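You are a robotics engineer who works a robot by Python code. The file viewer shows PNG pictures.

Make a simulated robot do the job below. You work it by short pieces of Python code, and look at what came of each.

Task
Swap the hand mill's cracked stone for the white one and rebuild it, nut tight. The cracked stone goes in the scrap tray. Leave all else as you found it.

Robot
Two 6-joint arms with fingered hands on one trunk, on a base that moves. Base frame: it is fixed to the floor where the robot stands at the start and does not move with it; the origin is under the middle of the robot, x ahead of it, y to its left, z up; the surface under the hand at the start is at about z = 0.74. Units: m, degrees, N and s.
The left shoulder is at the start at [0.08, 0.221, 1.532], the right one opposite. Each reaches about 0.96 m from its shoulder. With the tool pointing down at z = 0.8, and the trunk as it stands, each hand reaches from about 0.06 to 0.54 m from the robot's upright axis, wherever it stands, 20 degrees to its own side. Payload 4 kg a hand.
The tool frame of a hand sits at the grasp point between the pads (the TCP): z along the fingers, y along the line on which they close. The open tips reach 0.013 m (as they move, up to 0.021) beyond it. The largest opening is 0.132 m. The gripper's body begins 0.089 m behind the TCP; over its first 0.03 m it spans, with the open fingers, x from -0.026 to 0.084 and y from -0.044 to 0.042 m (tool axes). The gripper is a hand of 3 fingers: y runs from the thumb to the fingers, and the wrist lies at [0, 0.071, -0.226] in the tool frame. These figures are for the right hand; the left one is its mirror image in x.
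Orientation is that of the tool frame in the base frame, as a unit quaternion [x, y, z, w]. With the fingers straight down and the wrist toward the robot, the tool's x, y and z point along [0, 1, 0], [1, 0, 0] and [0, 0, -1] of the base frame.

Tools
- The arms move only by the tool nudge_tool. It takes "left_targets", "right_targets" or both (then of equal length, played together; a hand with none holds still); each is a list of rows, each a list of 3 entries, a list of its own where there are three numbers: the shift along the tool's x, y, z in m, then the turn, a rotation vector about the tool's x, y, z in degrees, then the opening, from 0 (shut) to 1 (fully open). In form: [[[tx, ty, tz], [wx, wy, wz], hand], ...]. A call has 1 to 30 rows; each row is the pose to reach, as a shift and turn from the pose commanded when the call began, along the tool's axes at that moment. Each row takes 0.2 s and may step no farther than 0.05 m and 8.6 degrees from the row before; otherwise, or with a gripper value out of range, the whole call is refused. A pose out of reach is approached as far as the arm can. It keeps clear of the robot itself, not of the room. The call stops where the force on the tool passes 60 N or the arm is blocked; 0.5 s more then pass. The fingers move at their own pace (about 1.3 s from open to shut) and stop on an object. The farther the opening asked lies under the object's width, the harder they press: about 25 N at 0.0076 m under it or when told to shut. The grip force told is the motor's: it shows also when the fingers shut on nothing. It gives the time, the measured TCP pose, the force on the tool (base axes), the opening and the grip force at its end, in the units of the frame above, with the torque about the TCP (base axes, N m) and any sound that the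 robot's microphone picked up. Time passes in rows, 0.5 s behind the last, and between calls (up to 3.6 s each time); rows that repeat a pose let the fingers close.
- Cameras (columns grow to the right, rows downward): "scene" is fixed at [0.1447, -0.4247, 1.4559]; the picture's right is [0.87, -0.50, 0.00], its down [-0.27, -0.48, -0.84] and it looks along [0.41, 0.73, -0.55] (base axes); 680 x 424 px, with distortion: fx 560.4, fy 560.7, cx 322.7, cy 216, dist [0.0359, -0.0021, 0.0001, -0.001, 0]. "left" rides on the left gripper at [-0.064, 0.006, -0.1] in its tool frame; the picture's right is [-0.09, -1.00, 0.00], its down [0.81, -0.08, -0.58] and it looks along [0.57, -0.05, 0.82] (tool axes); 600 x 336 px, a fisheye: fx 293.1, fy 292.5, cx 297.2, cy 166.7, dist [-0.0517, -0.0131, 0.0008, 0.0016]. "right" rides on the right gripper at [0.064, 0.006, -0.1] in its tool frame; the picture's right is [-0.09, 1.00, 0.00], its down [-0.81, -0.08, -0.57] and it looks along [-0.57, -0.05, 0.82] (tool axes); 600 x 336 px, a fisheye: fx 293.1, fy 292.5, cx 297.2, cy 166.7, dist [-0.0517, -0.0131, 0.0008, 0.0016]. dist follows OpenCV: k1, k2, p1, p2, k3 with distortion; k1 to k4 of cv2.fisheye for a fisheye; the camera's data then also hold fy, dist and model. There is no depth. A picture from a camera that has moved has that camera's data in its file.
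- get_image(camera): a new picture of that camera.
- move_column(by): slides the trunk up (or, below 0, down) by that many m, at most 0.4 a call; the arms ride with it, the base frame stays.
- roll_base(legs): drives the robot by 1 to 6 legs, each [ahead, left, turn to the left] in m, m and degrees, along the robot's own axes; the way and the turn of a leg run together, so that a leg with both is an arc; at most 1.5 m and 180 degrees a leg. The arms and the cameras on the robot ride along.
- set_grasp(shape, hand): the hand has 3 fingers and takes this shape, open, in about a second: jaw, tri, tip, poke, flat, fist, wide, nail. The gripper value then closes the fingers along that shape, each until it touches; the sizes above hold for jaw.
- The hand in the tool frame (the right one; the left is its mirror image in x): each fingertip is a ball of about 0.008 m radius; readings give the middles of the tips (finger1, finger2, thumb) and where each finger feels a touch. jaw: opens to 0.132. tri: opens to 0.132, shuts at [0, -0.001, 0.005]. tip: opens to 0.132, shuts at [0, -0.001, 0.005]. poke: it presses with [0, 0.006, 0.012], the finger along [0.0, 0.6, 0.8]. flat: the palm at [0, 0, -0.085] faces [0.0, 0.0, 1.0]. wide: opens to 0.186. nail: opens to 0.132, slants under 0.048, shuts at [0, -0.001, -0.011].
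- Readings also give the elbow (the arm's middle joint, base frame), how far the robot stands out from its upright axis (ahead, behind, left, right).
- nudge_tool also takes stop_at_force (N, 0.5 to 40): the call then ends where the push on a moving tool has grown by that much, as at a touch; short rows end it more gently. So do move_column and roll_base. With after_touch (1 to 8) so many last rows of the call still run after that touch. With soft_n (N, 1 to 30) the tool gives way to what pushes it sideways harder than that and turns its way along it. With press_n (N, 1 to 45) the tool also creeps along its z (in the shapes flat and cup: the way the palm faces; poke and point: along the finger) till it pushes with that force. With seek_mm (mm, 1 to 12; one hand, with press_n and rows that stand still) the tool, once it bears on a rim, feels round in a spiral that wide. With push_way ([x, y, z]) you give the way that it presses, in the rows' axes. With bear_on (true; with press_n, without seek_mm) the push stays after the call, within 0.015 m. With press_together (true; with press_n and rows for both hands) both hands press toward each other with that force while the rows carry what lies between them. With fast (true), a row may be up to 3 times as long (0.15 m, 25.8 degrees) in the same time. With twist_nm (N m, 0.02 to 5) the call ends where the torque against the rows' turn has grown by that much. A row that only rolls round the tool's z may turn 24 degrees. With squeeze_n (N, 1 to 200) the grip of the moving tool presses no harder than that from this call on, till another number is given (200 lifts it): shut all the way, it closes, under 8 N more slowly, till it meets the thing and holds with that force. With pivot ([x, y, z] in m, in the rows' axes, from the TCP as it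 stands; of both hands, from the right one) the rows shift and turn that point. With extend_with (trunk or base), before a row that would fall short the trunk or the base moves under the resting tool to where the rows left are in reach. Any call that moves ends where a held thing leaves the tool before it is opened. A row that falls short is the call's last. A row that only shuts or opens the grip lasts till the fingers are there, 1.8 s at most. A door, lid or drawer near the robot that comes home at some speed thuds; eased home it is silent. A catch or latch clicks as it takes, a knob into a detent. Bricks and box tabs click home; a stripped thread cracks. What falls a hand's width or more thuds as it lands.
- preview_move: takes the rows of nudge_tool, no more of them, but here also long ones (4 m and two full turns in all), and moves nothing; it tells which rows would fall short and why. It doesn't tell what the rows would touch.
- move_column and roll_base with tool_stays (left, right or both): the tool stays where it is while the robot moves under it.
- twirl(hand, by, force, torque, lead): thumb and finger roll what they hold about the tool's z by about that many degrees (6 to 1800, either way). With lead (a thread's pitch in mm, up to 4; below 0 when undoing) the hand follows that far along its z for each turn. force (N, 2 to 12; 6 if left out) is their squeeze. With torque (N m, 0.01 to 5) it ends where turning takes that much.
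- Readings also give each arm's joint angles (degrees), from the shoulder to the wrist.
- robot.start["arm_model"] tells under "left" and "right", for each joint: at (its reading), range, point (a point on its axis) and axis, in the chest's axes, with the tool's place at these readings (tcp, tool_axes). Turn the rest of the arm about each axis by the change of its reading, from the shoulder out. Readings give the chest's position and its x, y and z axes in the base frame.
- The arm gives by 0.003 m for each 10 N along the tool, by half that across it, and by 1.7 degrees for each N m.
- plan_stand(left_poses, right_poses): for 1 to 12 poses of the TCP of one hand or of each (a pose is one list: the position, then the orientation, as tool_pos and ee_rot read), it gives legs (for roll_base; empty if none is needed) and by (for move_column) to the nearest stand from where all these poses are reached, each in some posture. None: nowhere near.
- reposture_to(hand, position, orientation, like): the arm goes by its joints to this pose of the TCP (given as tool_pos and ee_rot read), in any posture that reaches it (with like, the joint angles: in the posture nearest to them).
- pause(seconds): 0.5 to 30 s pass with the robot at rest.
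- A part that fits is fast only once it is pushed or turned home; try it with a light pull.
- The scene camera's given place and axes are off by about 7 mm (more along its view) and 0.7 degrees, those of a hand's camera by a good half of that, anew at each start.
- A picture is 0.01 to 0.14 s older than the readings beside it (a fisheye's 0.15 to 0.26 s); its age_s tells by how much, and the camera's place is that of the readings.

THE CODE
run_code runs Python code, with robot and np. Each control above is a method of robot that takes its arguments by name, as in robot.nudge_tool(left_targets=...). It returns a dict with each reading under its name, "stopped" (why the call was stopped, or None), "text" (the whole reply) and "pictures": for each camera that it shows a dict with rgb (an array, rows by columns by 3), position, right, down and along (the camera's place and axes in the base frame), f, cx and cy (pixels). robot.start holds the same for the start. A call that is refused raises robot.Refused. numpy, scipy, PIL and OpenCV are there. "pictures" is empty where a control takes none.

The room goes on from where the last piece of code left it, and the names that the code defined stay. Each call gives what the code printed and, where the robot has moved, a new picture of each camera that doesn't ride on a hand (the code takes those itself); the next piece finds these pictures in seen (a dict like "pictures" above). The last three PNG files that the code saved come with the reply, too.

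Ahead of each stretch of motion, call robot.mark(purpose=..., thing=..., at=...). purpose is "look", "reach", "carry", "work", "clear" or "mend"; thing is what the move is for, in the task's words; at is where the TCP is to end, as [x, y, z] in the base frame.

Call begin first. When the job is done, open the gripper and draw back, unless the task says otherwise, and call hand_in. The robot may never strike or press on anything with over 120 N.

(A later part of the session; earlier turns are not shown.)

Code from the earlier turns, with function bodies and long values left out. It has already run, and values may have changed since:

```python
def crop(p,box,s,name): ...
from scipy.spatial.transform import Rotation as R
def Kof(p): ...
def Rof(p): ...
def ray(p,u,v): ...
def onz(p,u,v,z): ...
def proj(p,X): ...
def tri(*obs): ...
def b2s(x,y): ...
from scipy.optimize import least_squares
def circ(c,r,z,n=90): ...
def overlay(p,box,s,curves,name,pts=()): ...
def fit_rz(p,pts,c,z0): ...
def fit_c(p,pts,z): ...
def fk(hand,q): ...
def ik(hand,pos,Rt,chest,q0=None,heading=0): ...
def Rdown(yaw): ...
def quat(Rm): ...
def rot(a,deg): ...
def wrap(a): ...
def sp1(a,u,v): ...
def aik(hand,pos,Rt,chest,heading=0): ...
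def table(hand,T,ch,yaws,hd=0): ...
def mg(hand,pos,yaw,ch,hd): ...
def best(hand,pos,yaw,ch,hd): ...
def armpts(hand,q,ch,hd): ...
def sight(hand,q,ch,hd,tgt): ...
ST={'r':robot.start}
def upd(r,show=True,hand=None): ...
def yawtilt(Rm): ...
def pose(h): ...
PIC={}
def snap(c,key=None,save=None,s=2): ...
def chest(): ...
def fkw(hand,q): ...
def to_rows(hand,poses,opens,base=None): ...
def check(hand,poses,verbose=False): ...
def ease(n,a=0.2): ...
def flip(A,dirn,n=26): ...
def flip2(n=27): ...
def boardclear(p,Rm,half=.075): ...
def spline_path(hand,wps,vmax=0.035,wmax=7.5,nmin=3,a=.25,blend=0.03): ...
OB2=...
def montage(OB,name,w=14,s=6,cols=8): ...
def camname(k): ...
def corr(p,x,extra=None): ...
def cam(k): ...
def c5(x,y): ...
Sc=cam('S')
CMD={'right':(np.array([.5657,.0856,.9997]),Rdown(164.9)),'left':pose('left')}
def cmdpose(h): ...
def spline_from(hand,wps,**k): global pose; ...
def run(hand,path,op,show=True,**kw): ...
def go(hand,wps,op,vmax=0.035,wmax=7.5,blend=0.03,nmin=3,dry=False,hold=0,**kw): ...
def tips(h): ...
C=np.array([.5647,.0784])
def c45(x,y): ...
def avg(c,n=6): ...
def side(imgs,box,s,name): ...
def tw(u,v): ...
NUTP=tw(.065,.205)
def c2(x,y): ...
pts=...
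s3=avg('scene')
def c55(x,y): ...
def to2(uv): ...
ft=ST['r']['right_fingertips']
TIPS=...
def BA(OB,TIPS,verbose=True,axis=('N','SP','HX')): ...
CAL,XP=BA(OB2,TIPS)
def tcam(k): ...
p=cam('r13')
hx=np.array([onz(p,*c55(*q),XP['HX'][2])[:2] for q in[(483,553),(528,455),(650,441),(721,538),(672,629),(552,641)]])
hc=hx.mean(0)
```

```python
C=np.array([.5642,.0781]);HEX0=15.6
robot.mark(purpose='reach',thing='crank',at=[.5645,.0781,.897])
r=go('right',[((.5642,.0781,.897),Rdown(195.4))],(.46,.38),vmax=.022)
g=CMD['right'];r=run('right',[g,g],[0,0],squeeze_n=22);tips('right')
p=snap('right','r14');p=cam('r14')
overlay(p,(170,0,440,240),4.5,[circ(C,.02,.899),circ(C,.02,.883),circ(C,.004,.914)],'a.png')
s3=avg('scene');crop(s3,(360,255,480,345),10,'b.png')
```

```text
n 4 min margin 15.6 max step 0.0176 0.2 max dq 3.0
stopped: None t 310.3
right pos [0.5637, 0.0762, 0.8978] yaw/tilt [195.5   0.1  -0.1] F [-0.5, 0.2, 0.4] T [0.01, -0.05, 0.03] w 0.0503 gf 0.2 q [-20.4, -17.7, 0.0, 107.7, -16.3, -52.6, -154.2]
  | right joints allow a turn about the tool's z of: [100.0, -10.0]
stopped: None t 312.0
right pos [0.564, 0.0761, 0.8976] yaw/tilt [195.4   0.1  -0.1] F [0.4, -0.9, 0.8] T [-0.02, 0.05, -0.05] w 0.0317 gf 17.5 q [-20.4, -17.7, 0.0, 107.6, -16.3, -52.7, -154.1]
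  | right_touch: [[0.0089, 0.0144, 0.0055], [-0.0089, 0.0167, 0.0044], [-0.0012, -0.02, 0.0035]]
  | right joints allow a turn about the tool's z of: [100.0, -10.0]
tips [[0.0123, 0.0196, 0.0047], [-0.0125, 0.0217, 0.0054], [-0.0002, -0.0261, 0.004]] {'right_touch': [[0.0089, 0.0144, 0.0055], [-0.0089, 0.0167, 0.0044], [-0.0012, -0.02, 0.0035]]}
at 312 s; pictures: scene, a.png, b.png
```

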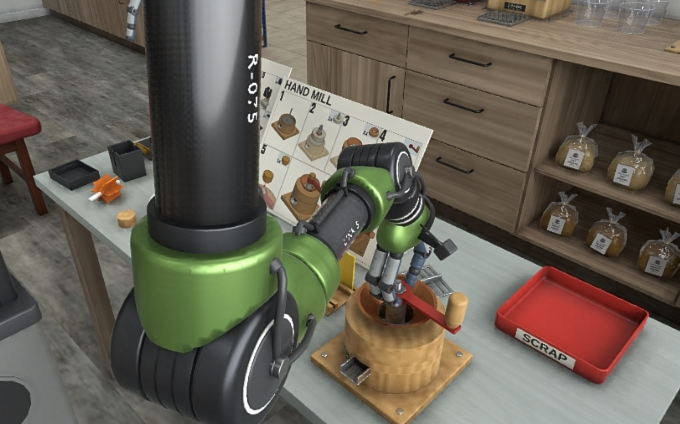

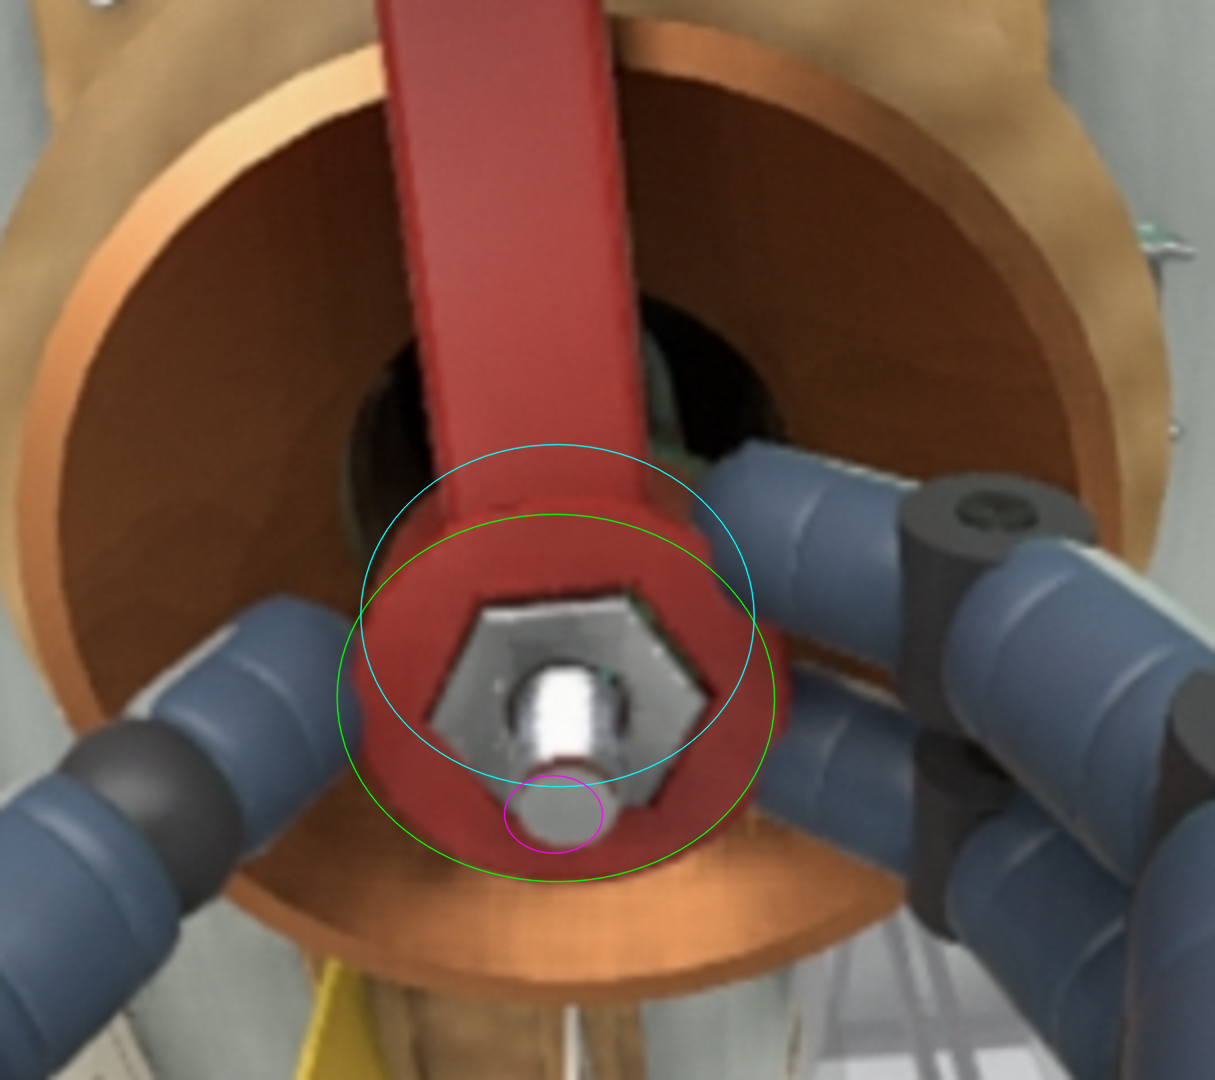

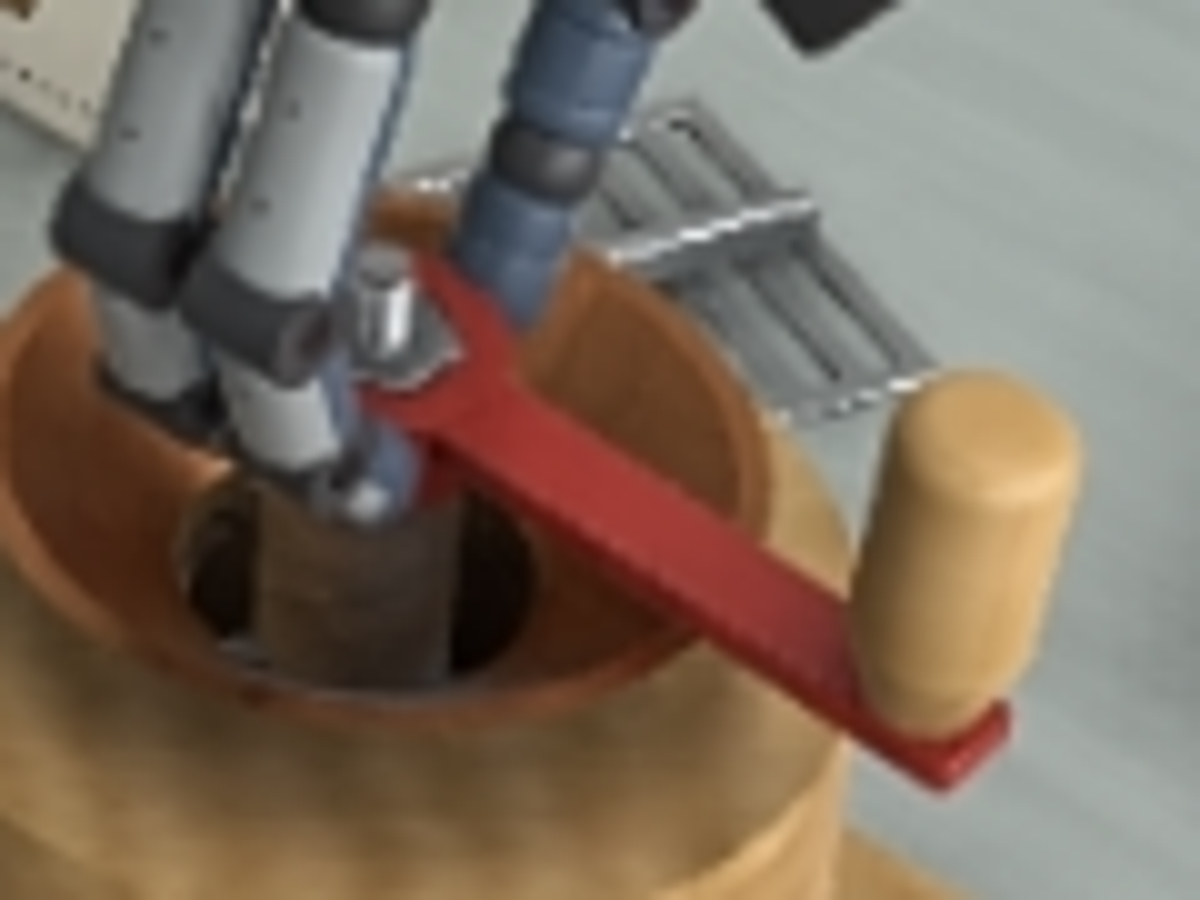

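```python
robot.mark(purpose='carry',thing='crank',at=[*C,.945])
g=CMD['right']
path=[(g[0]+[0,0,dz],g[1]) for dz in(.003,.007,.011,.016,.021,.026,.031,.036,.041,.046,.046)]
r=run('right',path,0,stop_at_force=12);tips('right');print(r.get('right_mean force'))
p=snap('right','r15','a.png')
s3=avg('scene');PIC['S4']=s3;crop(s3,(360,235,480,345),10,'b.png')
```

```text
stopped: None t 314.6
right pos [0.5636, 0.0779, 0.9437] yaw/tilt [195.5   0.1   0.1] F [-0.3, -0.3, -1.2] T [0.03, 0.04, -0.01] w 0.0301 gf 22.2 q [-20.6, -17.9, 0.0, 115.5, -14.9, -60.0, -156.5]
  | right_touch: [[0.0081, 0.011, 0.0026], [-0.0102, 0.0162, 0.005], [-0.0017, -0.0191, 0.0035]]
  | right joints allow a turn about the tool's z of: [90.0, -10.0]
tips [[0.0126, 0.0156, 0.0037], [-0.0129, 0.0204, 0.0047], [-0.0001, -0.0244, 0.0025]] {'right_touch': [[0.0081, 0.011, 0.0026], [-0.0102, 0.0162, 0.005], [-0.0017, -0.0191, 0.0035]]}
None
at 315 s; pictures: scene, a.png, b.png
```

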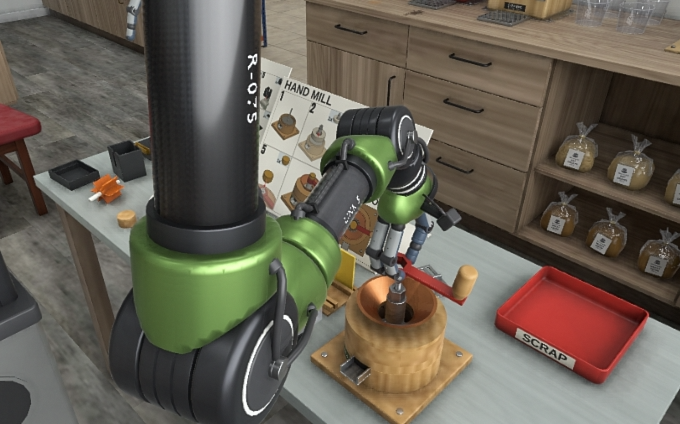

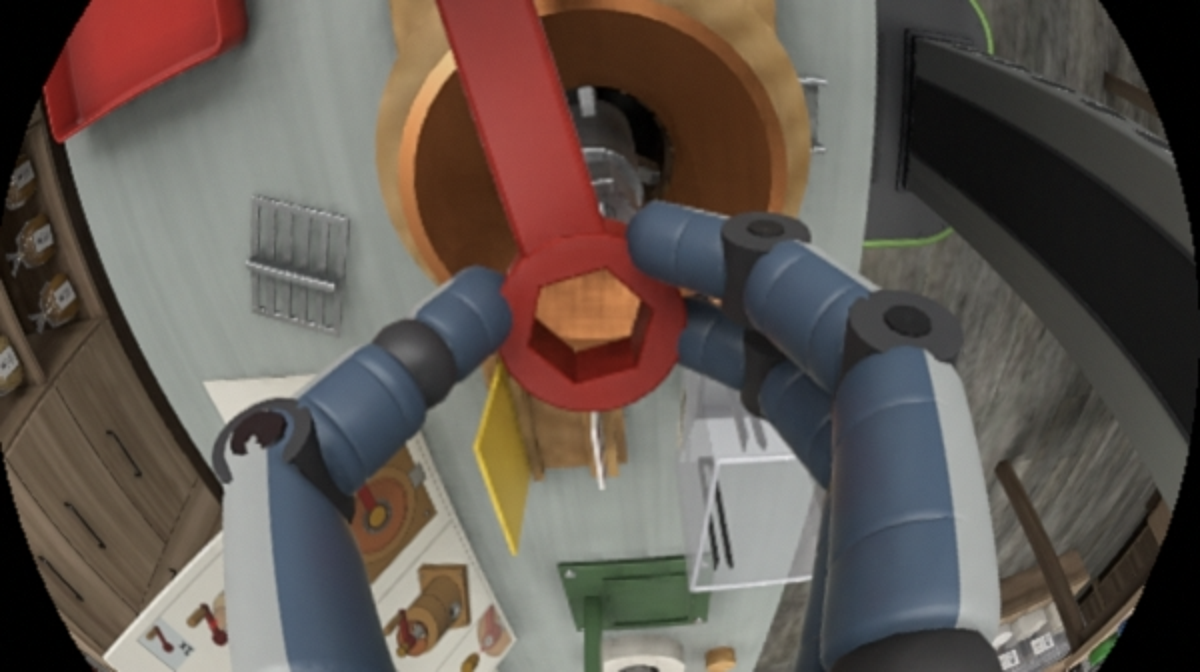

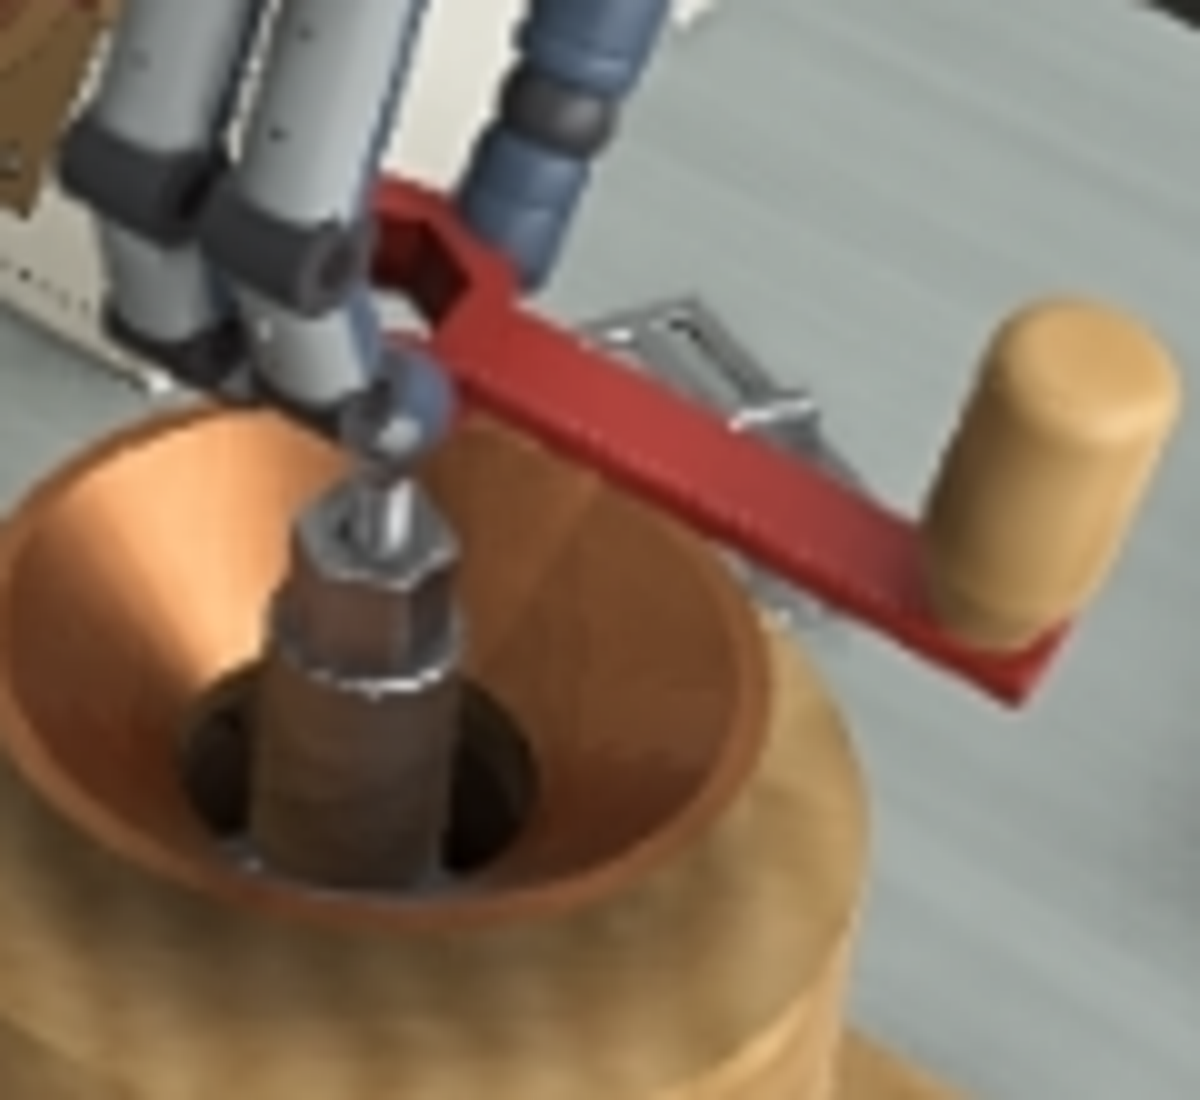

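```python
Sc=cam('S')
def s10(x,y,y0=235): return 360+x/10-.5,y0+y/10-.5
# crank model in its own frame: x along the arm, z up, origin at the middle of the boss top
Rk0=rot([0,0,1],-74.5);Ok0=np.array([*C,.899])
def kf(X): return Rk0.T@(X-Ok0)
print('arm end corners',kf(onz(Sc,*s10(940,768,255),.899)),kf(onz(Sc,*s10(1005,705,255),.899)),'bottom',[kf(onz(Sc,*s10(940,793,255),z)) for z in(.895,.894,.893)])
KN,_=tri((Sc,*b2s(952,283)),(cam('r0'),395/2-.5,102/2-.5));print('knob top',kf(KN))
print('boss bottom',[np.linalg.norm(onz(Sc,*s10(385,515,255),z)[:2]-C) for z in(.885,.883,.881)])
p=cam('r14');hx=np.array([onz(p,*c45(x,y-270),.899) for x,y in[(420,722),(478,598),(635,587),(714,697),(655,805)]]);print([kf(h)[:2] for h in hx])
crop(PIC['r15'],(210,0,380,220),6,'a.png')
```

```text
arm end corners [ 0.1103 -0.0164  0.    ] [0.1099 0.0001 0.    ] bottom [array([ 0.1111, -0.0167, -0.004 ]), array([ 0.1106, -0.0158, -0.005 ]), array([ 0.1102, -0.0149, -0.006 ])]
knob top [ 0.1002 -0.0004  0.0461]
boss bottom [np.float64(0.02377101412758453), np.float64(0.021580708290285276), np.float64(0.019396859955041604)]
[array([0.0004, 0.0124]), array([0.0126, 0.0054]), array([ 0.0123, -0.0082]), array([ 0.0004, -0.0145]), array([-0.0113, -0.0084])]
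at 315 s; pictures: a.png
```

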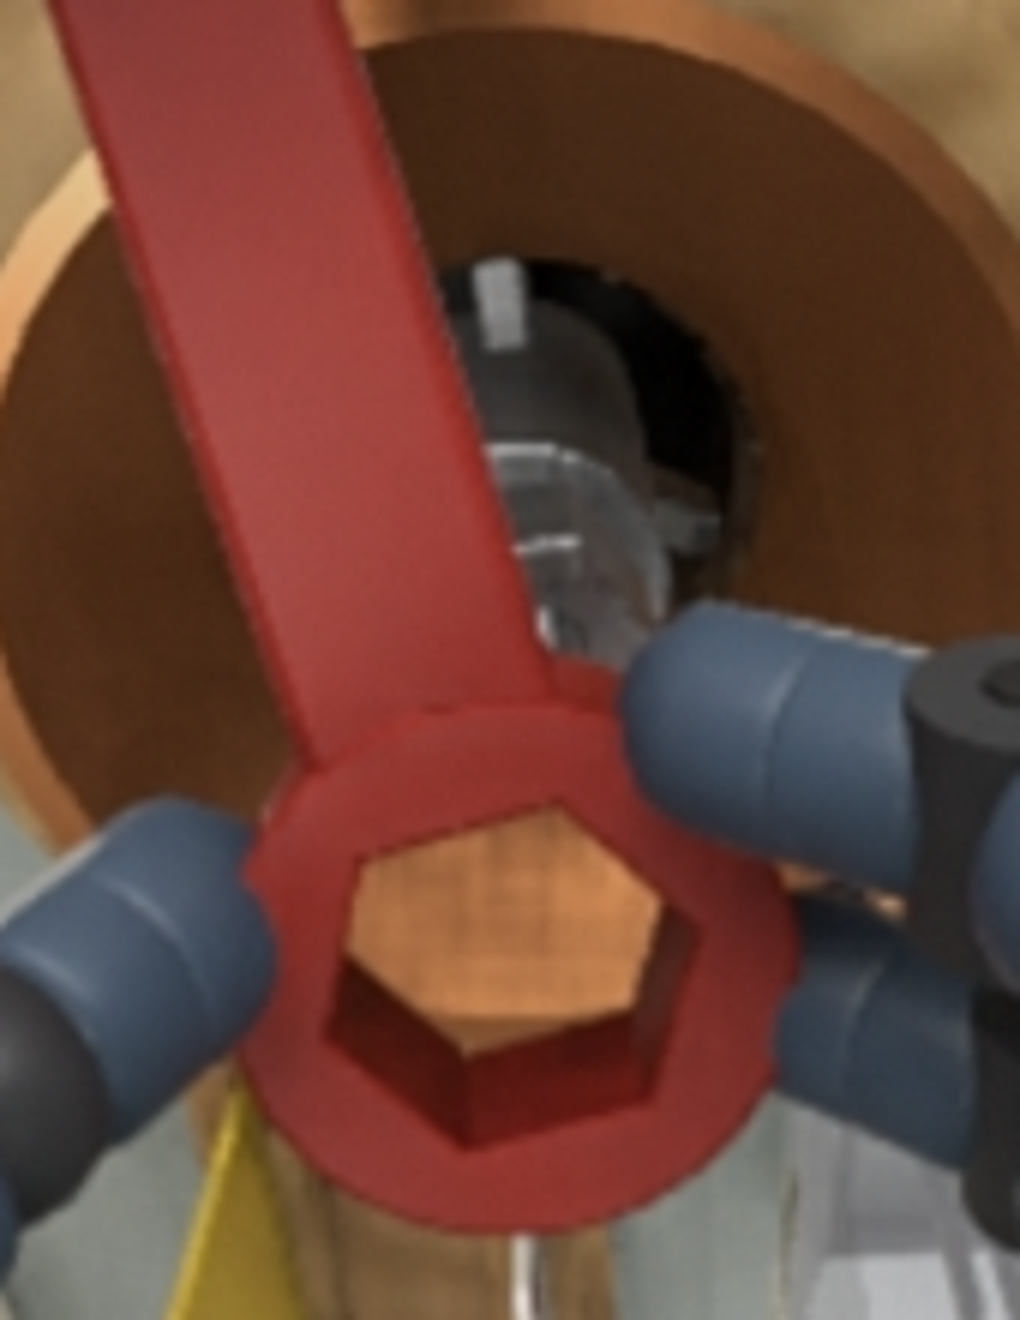

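```python
def c6(x,y): return 210+x/6-.5,y/6-.5
def hexpt(i,r,z): a=np.radians(30+60*i);return np.array([r*np.cos(a),r*np.sin(a),z])
def kmodel(m):
    rh,hb,kh,L,w,za=m
    d={f't{i}':hexpt(i,rh,0) for i in range(6)};d.update({f'b{i}':hexpt(i,rh,-hb) for i in range(6)})
    d.update(knob=np.array([.1,0,kh]),e0=np.array([L,-w,za]),e1=np.array([L,w,za]),o=np.zeros(3));return d
# index: 0 -> +30deg (image upper left), 1 -> 90 (left), 2 ->150 (lower left), 3 lower right, 4 right, 5 upper right
obsB=[('r15',n,c6(*q)) for n,q in dict(t0=(357,858),t1=(324,1035),t2=(470,1152),t3=(648,1102),t4=(702,930),t5=(560,797),b1=(346,945),b2=(467,1056),b3=(632,1010),b4=(662,905)).items()]
obsB+=[('S',n,s10(*q)) for n,q in dict(knob=(1090,368),e0=(1020,688),e1=(1072,620)).items()]
obsA=[('r14',n,c45(x,y-270)) for n,(x,y) in dict(t1=(420,722),t0=(478,598),t5=(635,587),t4=(714,697),t3=(655,805)).items()]
obsA+=[('S',n,s10(*q,255)) for n,q in dict(knob=(985,428),e0=(940,768),e1=(1005,705),o=(382,337)).items()]+[('r0','knob',c2(395,102))]
def kres(obs,x,m,Rb):
    d=kmodel(m);Rm=R.from_rotvec(x[3:]).as_matrix()@Rb
    return np.concatenate([(proj(cam(k),x[:3]+Rm@d[n])[0]-uv)*(1 if k[0]=='S' else .6) for k,n,uv in obs])
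s=least_squares(lambda x:np.r_[kres(obsA,x[:6],x[12:],Rk0),kres(obsB,x[6:12],x[12:],Rk0),(x[17]+.0005)/.001,(x[12]-.0135)/.0005],np.r_[Ok0,0,0,0,Ok0+[0,0,.046],0,0,0,.0135,.017,.05,.11,.009,0],x_scale=.01)
KM=s.x[12:];print(KM,np.abs(s.fun).max())
def kdesc(x,Rb=Rk0):
    Rm=R.from_rotvec(x[3:]).as_matrix()@Rb;return x[:3],np.round(R.from_matrix(Rm).as_euler('ZYX',degrees=True),1),Rm
print(kdesc(s.x[:6])[:2],kdesc(s.x[6:12])[:2])
tp,tR=pose('right');o,_,Rm=kdesc(s.x[6:12]);KH=(tR.T@(o-tp),tR.T@Rm);print(KH[0])
```

```text
[ 0.0136  0.0135  0.051   0.1079  0.0083 -0.0008] 3.7481892161863413
(array([0.563 , 0.0783, 0.8974]), array([-74.9,   2. ,  -0.6])) (array([0.5642, 0.084 , 0.9436]), array([-64.5,   9.1,   3.2]))
[-0.0057 -0.0022  0.0002]
at 315 s; pictures: none, as the robot has not moved
```

```python
KP=tw(.135,.14);print(KP)
robot.mark(purpose='carry',thing='crank',at=[*KP,.76])
r=go('right',[((*KP,.955),Rdown(145)),((*KP,.772),Rdown(145))],0,vmax=.03,wmax=6,blend=.05);tips('right')
p=snap('right','r16','a.png')
```

```text
[ 0.5969 -0.1331]
n 18 min margin 16.3 max step 0.0295 5.9 max dq 5.8
stopped: None t 318.7
right pos [0.5971, -0.135, 0.7732] yaw/tilt [145.2   0.    0. ] F [-0.4, 0.4, -0.8] T [0.06, -0.05, 0.0] w 0.0302 gf 22.2 q [14.4, -13.1, 0.0, 82.2, -35.3, -40.2, -122.8]
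  | right_touch: [[0.0077, 0.0105, 0.0033], [-0.0105, 0.0165, 0.0055], [-0.0019, -0.0189, 0.003]]
  | right joints allow a turn about the tool's z of: [320.0, -20.0]
tips [[0.0116, 0.0144, 0.0043], [-0.0124, 0.0209, 0.0037], [-0.0001, -0.0244, 0.0025]] {'right_touch': [[0.0077, 0.0105, 0.0033], [-0.0105, 0.0165, 0.0055], [-0.0019, -0.0189, 0.003]]}
at 319 s; pictures: scene, a.png
```

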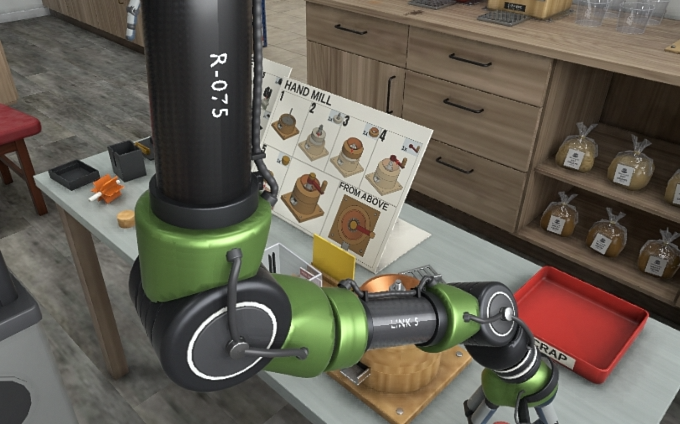

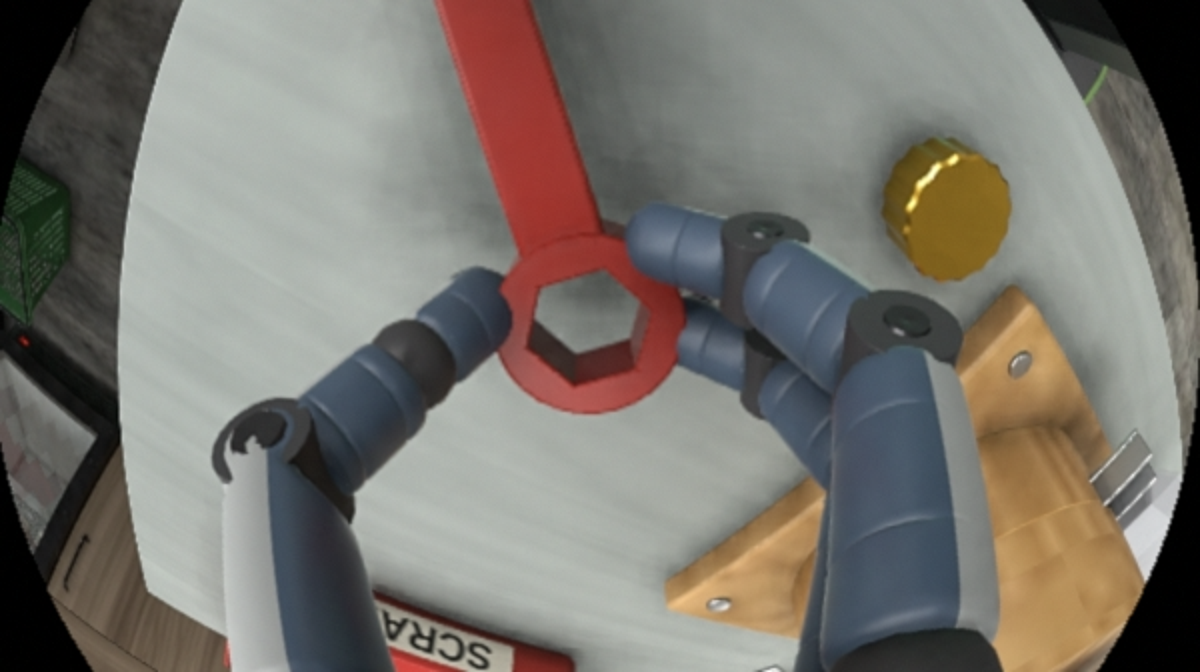

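```python
def lower(hand,z,op,step=.002,f=4,**kw):
    g=CMD[hand];n=int(np.ceil(abs(g[0][2]-z)/step))
    path=[(np.array([g[0][0],g[0][1],zz]),g[1]) for zz in np.linspace(g[0][2],z,n+1)[1:]]
    return run(hand,path,op,stop_at_force=f,**kw)
r=lower('right',.754,0,step=.002,f=4);tips('right')
p=snap('right','r17','a.png')
```

```text
stopped: stopped in row 10 (right hand): the force on the tool changed by as much as was asked; the commanded pose now lies on the row's line, as far along as the tool got t 321.4
right pos [0.5978, -0.133, 0.7581] yaw/tilt [145.    0.1  -0.2] F [0.6, -0.3, 0.7] T [-0.04, 0.01, 0.02] w 0.0303 gf 21.9 q [14.2, -11.7, 0.0, 78.0, -37.5, -38.2, -120.0]
  | right_touch: [[0.008, 0.011, 0.0027], [-0.01, 0.016, 0.0055], [-0.0024, -0.0188, 0.0028]]
  | right joints allow a turn about the tool's z of: [320.0, -20.0]
  | stopped in row 10 (right hand): the force on the tool changed by as much as was asked; the commanded pose now lies on the row's line, as far along as the tool got
  (cmd resynced)
tips [[0.0116, 0.0144, 0.0043], [-0.0124, 0.0209, 0.0037], [-0.0001, -0.0244, 0.0025]] {'right_touch': [[0.008, 0.011, 0.0027], [-0.01, 0.016, 0.0055], [-0.0024, -0.0188, 0.0028]]}
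at 321 s; pictures: scene, a.png
```

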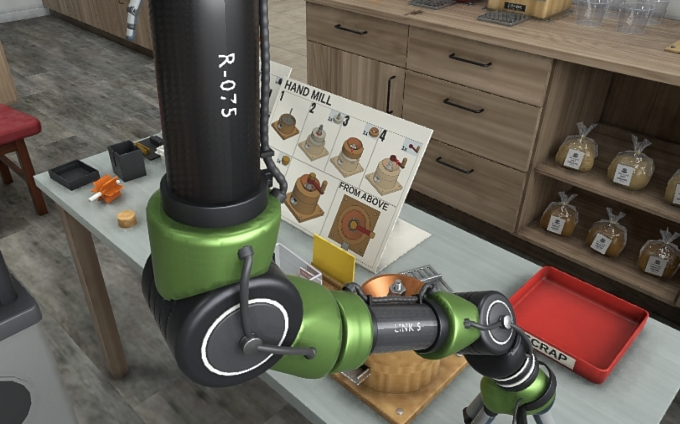

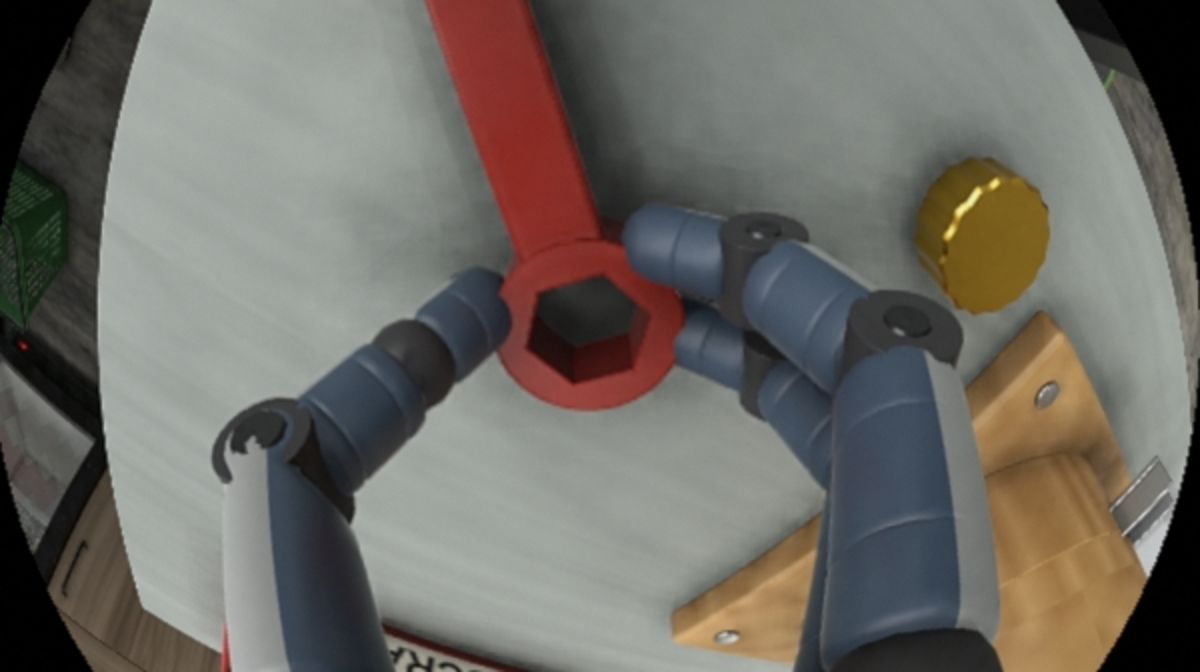

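```python
g=CMD['right']
robot.mark(purpose='clear',thing='crank',at=[*KP,.80])
r=run('right',[g,g],[.34,.44],squeeze_n=200)
p=snap('right','r18','a.png')
robot.mark(purpose='reach',thing='hopper cover',at=[*C,.94])
path=spline_from('right',[((g[0][0],g[0][1],.96),Rdown(147)),((*C,.96),Rdown(168)),((*C,.935),Rdown(168))],vmax=.04,wmax=7.5,blend=.03)
ms=check('right',path);ops=np.interp(np.arange(len(path)),[0,2,10],[.44,.44,1])
r=run('right',path,ops);tips('right')
p=snap('right','r19');p=cam('r19')
overlay(p,(120,0,480,240),3.5,[circ(C,.06,.878),circ(C,.076,.85),circ(C,.004,.9137)],'b.png')
```

```text
stopped: None t 323.0
right pos [0.5974, -0.1328, 0.7579] yaw/tilt [145.2   0.1  -0.2] F [0.1, 1.2, 0.3] T [-0.01, 0.01, 0.02] w 0.0577 gf 0.0 q [14.2, -11.7, 0.0, 78.0, -37.5, -38.1, -119.9]
  | right joints allow a turn about the tool's z of: [320.0, -20.0]
n 14 min margin 28.0 max step 0.0384 3.8 max dq 7.9
stopped: None t 326.3
right pos [0.5638, 0.0764, 0.9348] yaw/tilt [168.2   0.1   0.1] F [0.3, -0.5, -0.3] T [0.0, 0.0, -0.04] w 0.1323 gf 0.1 q [-26.1, -15.1, 0.0, 111.9, -32.6, -72.9, -123.6]
  | right joints allow a turn about the tool's z of: [60.0, -30.0]
tips [[0.0127, 0.0741, 0.0044], [-0.0125, 0.0739, 0.0058], [-0.0002, -0.0753, 0.0038]] {}
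at 326 s; pictures: scene, a.png, b.png
```

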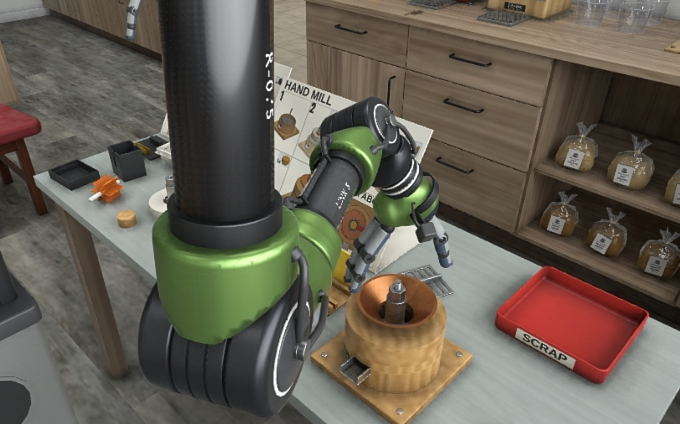

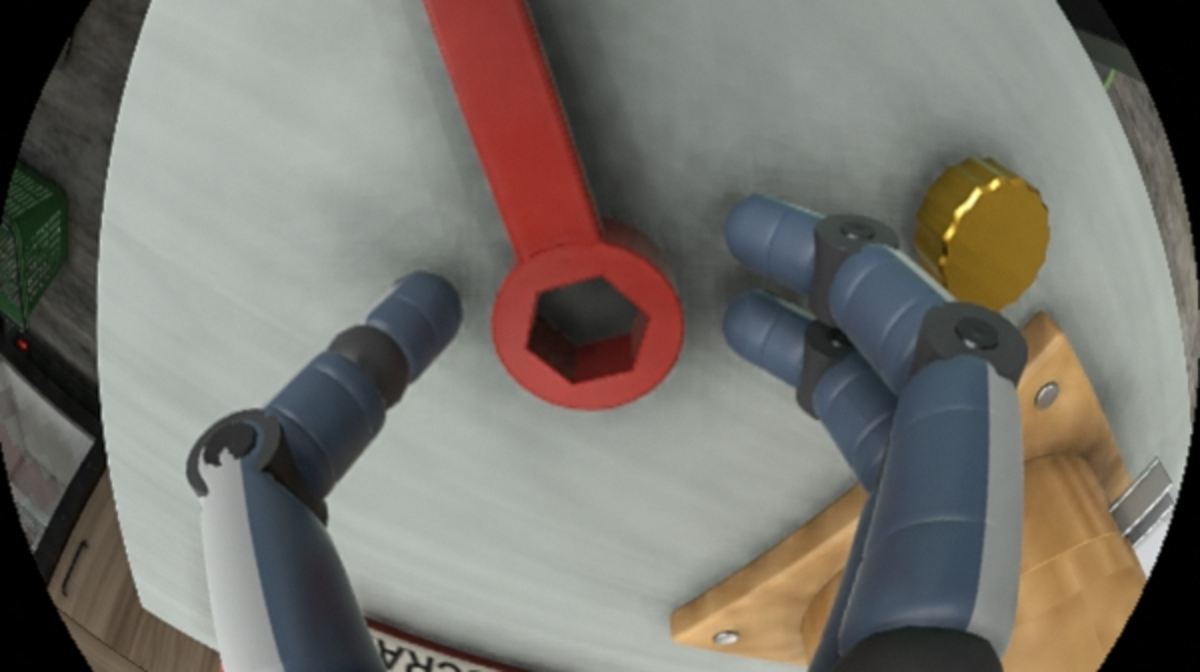

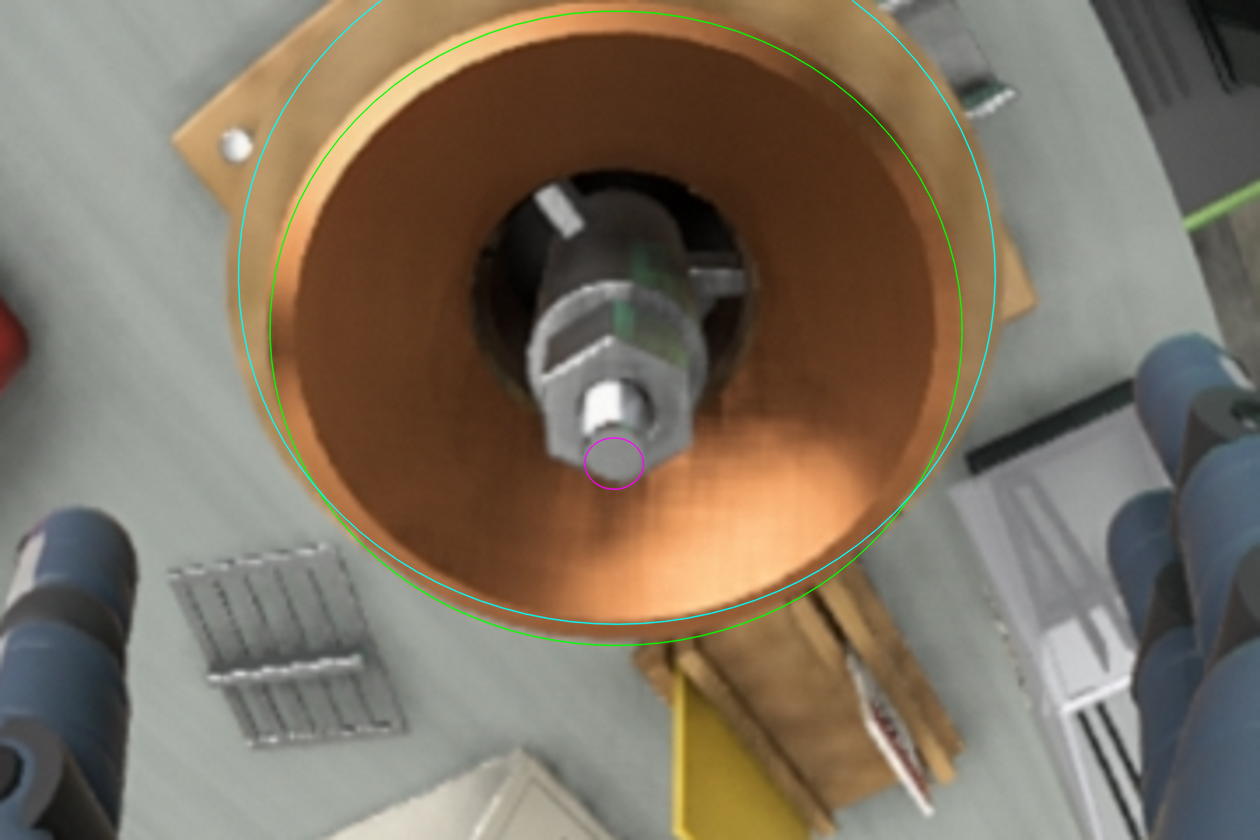

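```python
robot.mark(purpose='reach',thing='hopper cover',at=[*C,.873])
g=CMD['right']
path=[(np.array([*C,z]),g[1]) for z in(.925,.91,.897,.887,.879,.874,.873)]
r=run('right',path,1.0);tips('right')
if abs(r['right_contact_force'][2])<3:
    g=CMD['right'];r=run('right',[g,g],[.84,.84]);tips('right')
p=snap('right','r20','a.png')
s3=avg('scene');PIC['S5']=s3;crop(s3,(325,225,485,375),7,'b.png')
```

```text
stopped: None t 328.2
right pos [0.5641, 0.0781, 0.8726] yaw/tilt [168.2   0.1   0.1] F [-0.5, -0.7, -0.1] T [0.0, 0.02, 0.0] w 0.1323 gf 0.0 q [-26.3, -14.1, 0.0, 100.6, -34.9, -64.3, -117.3]
  | right joints allow a turn about the tool's z of: [80.0, -40.0]
tips [[0.0127, 0.0741, 0.0044], [-0.0125, 0.0739, 0.0058], [-0.0002, -0.0753, 0.0038]] {}
stopped: None t 329.7
right pos [0.5645, 0.0784, 0.8727] yaw/tilt [168.2   0.5  -0. ] F [-0.5, 0.1, -0.3] T [-0.06, -0.12, 0.05] w 0.1169 gf 24.4 q [-26.5, -14.1, 0.0, 100.6, -35.2, -64.1, -117.1]
  | right_touch: [[0.011, 0.059, -0.0041], [-0.0104, 0.0589, -0.0032], [0.0005, -0.06, -0.0032]]
  | right joints allow a turn about the tool's z of: [80.0, -40.0]
tips [[0.0121, 0.0626, 0.0061], [-0.0122, 0.0624, 0.0058], [-0.0005, -0.0674, 0.0053]] {'right_touch': [[0.011, 0.059, -0.0041], [-0.0104, 0.0589, -0.0032], [0.0005, -0.06, -0.0032]]}
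at 330 s; pictures: scene, a.png, b.png
```

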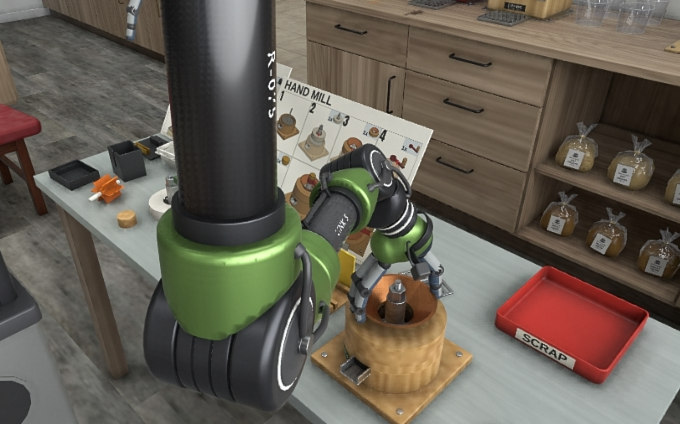

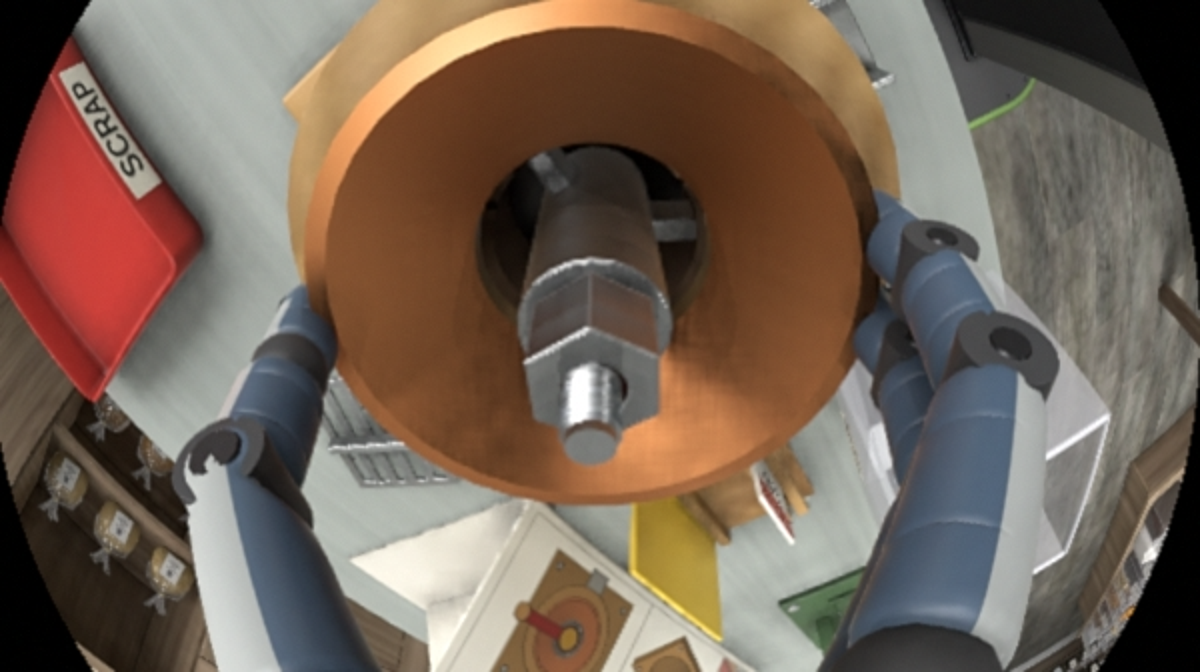

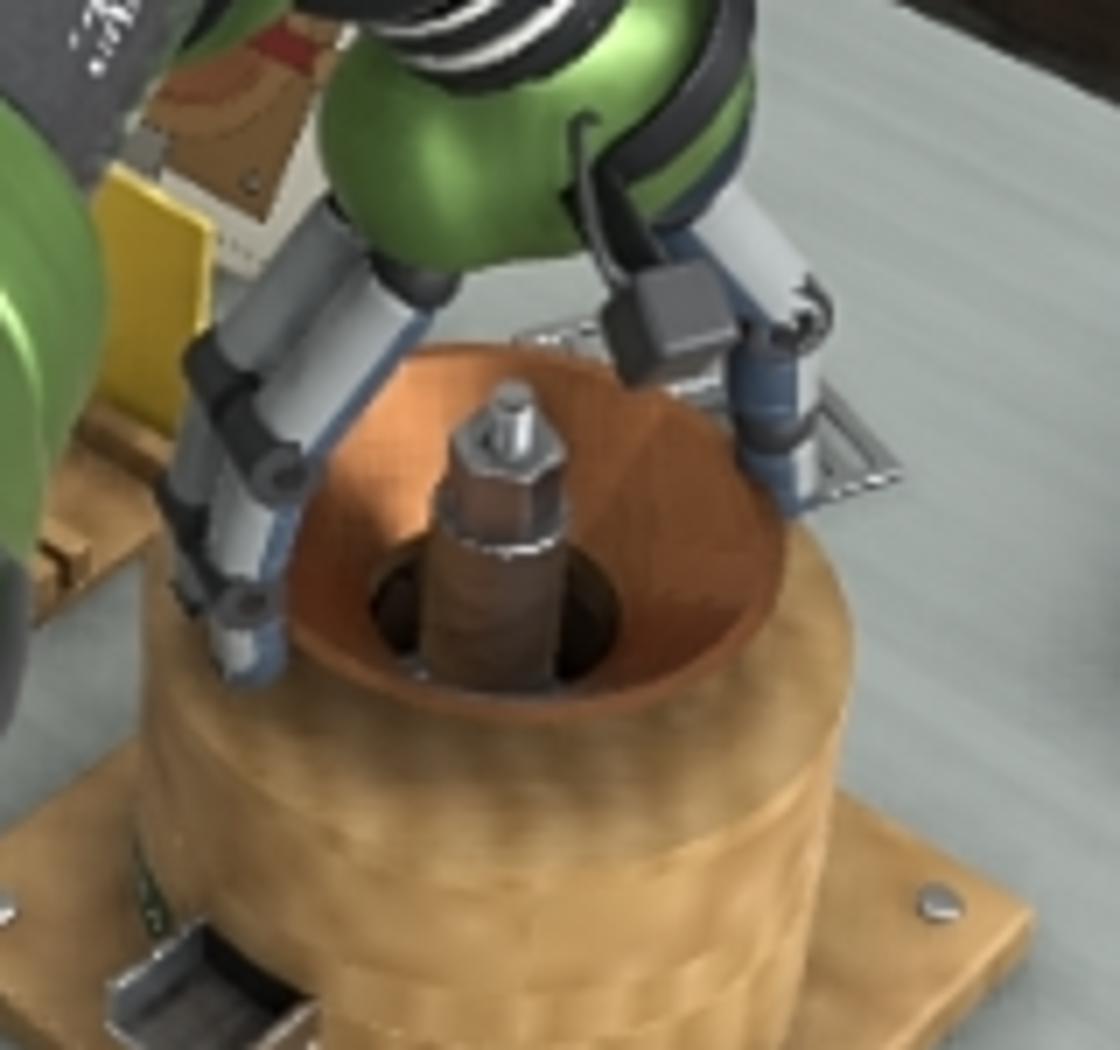

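```python
robot.mark(purpose='carry',thing='hopper cover',at=[*C,1.01])
g=CMD['right']
path=[(g[0]+[0,0,dz],g[1]) for dz in(.002,.005,.009,.014,.019,.024,.029,.034,.039)]
r=run('right',path,.84,stop_at_force=15);tips('right')
p=snap('right','r21','a.png')
s3=avg('scene');PIC['S6']=s3;crop(s3,(315,235,485,405),7,'b.png')
```

```text
stopped: None t 332.1
right pos [0.562, 0.0759, 0.9124] yaw/tilt [168.2   0.1   0.2] F [0.4, -0.2, -2.2] T [0.02, 0.02, 0.0] w 0.1151 gf 14.1 q [-26.1, -15.1, 0.0, 108.0, -33.3, -69.6, -121.4]
  | right_touch: [[0.0114, 0.0592, -0.0038], [-0.0096, 0.0586, -0.0044], [0.0004, -0.0603, -0.0036]]
  | right joints allow a turn about the tool's z of: [70.0, -30.0]
tips [[0.0118, 0.0632, 0.0054], [-0.0122, 0.0624, 0.0058], [0.0001, -0.0661, 0.0042]] {'right_touch': [[0.0114, 0.0592, -0.0038], [-0.0096, 0.0586, -0.0044], [0.0004, -0.0603, -0.0036]]}
at 332 s; pictures: scene, a.png, b.png
```

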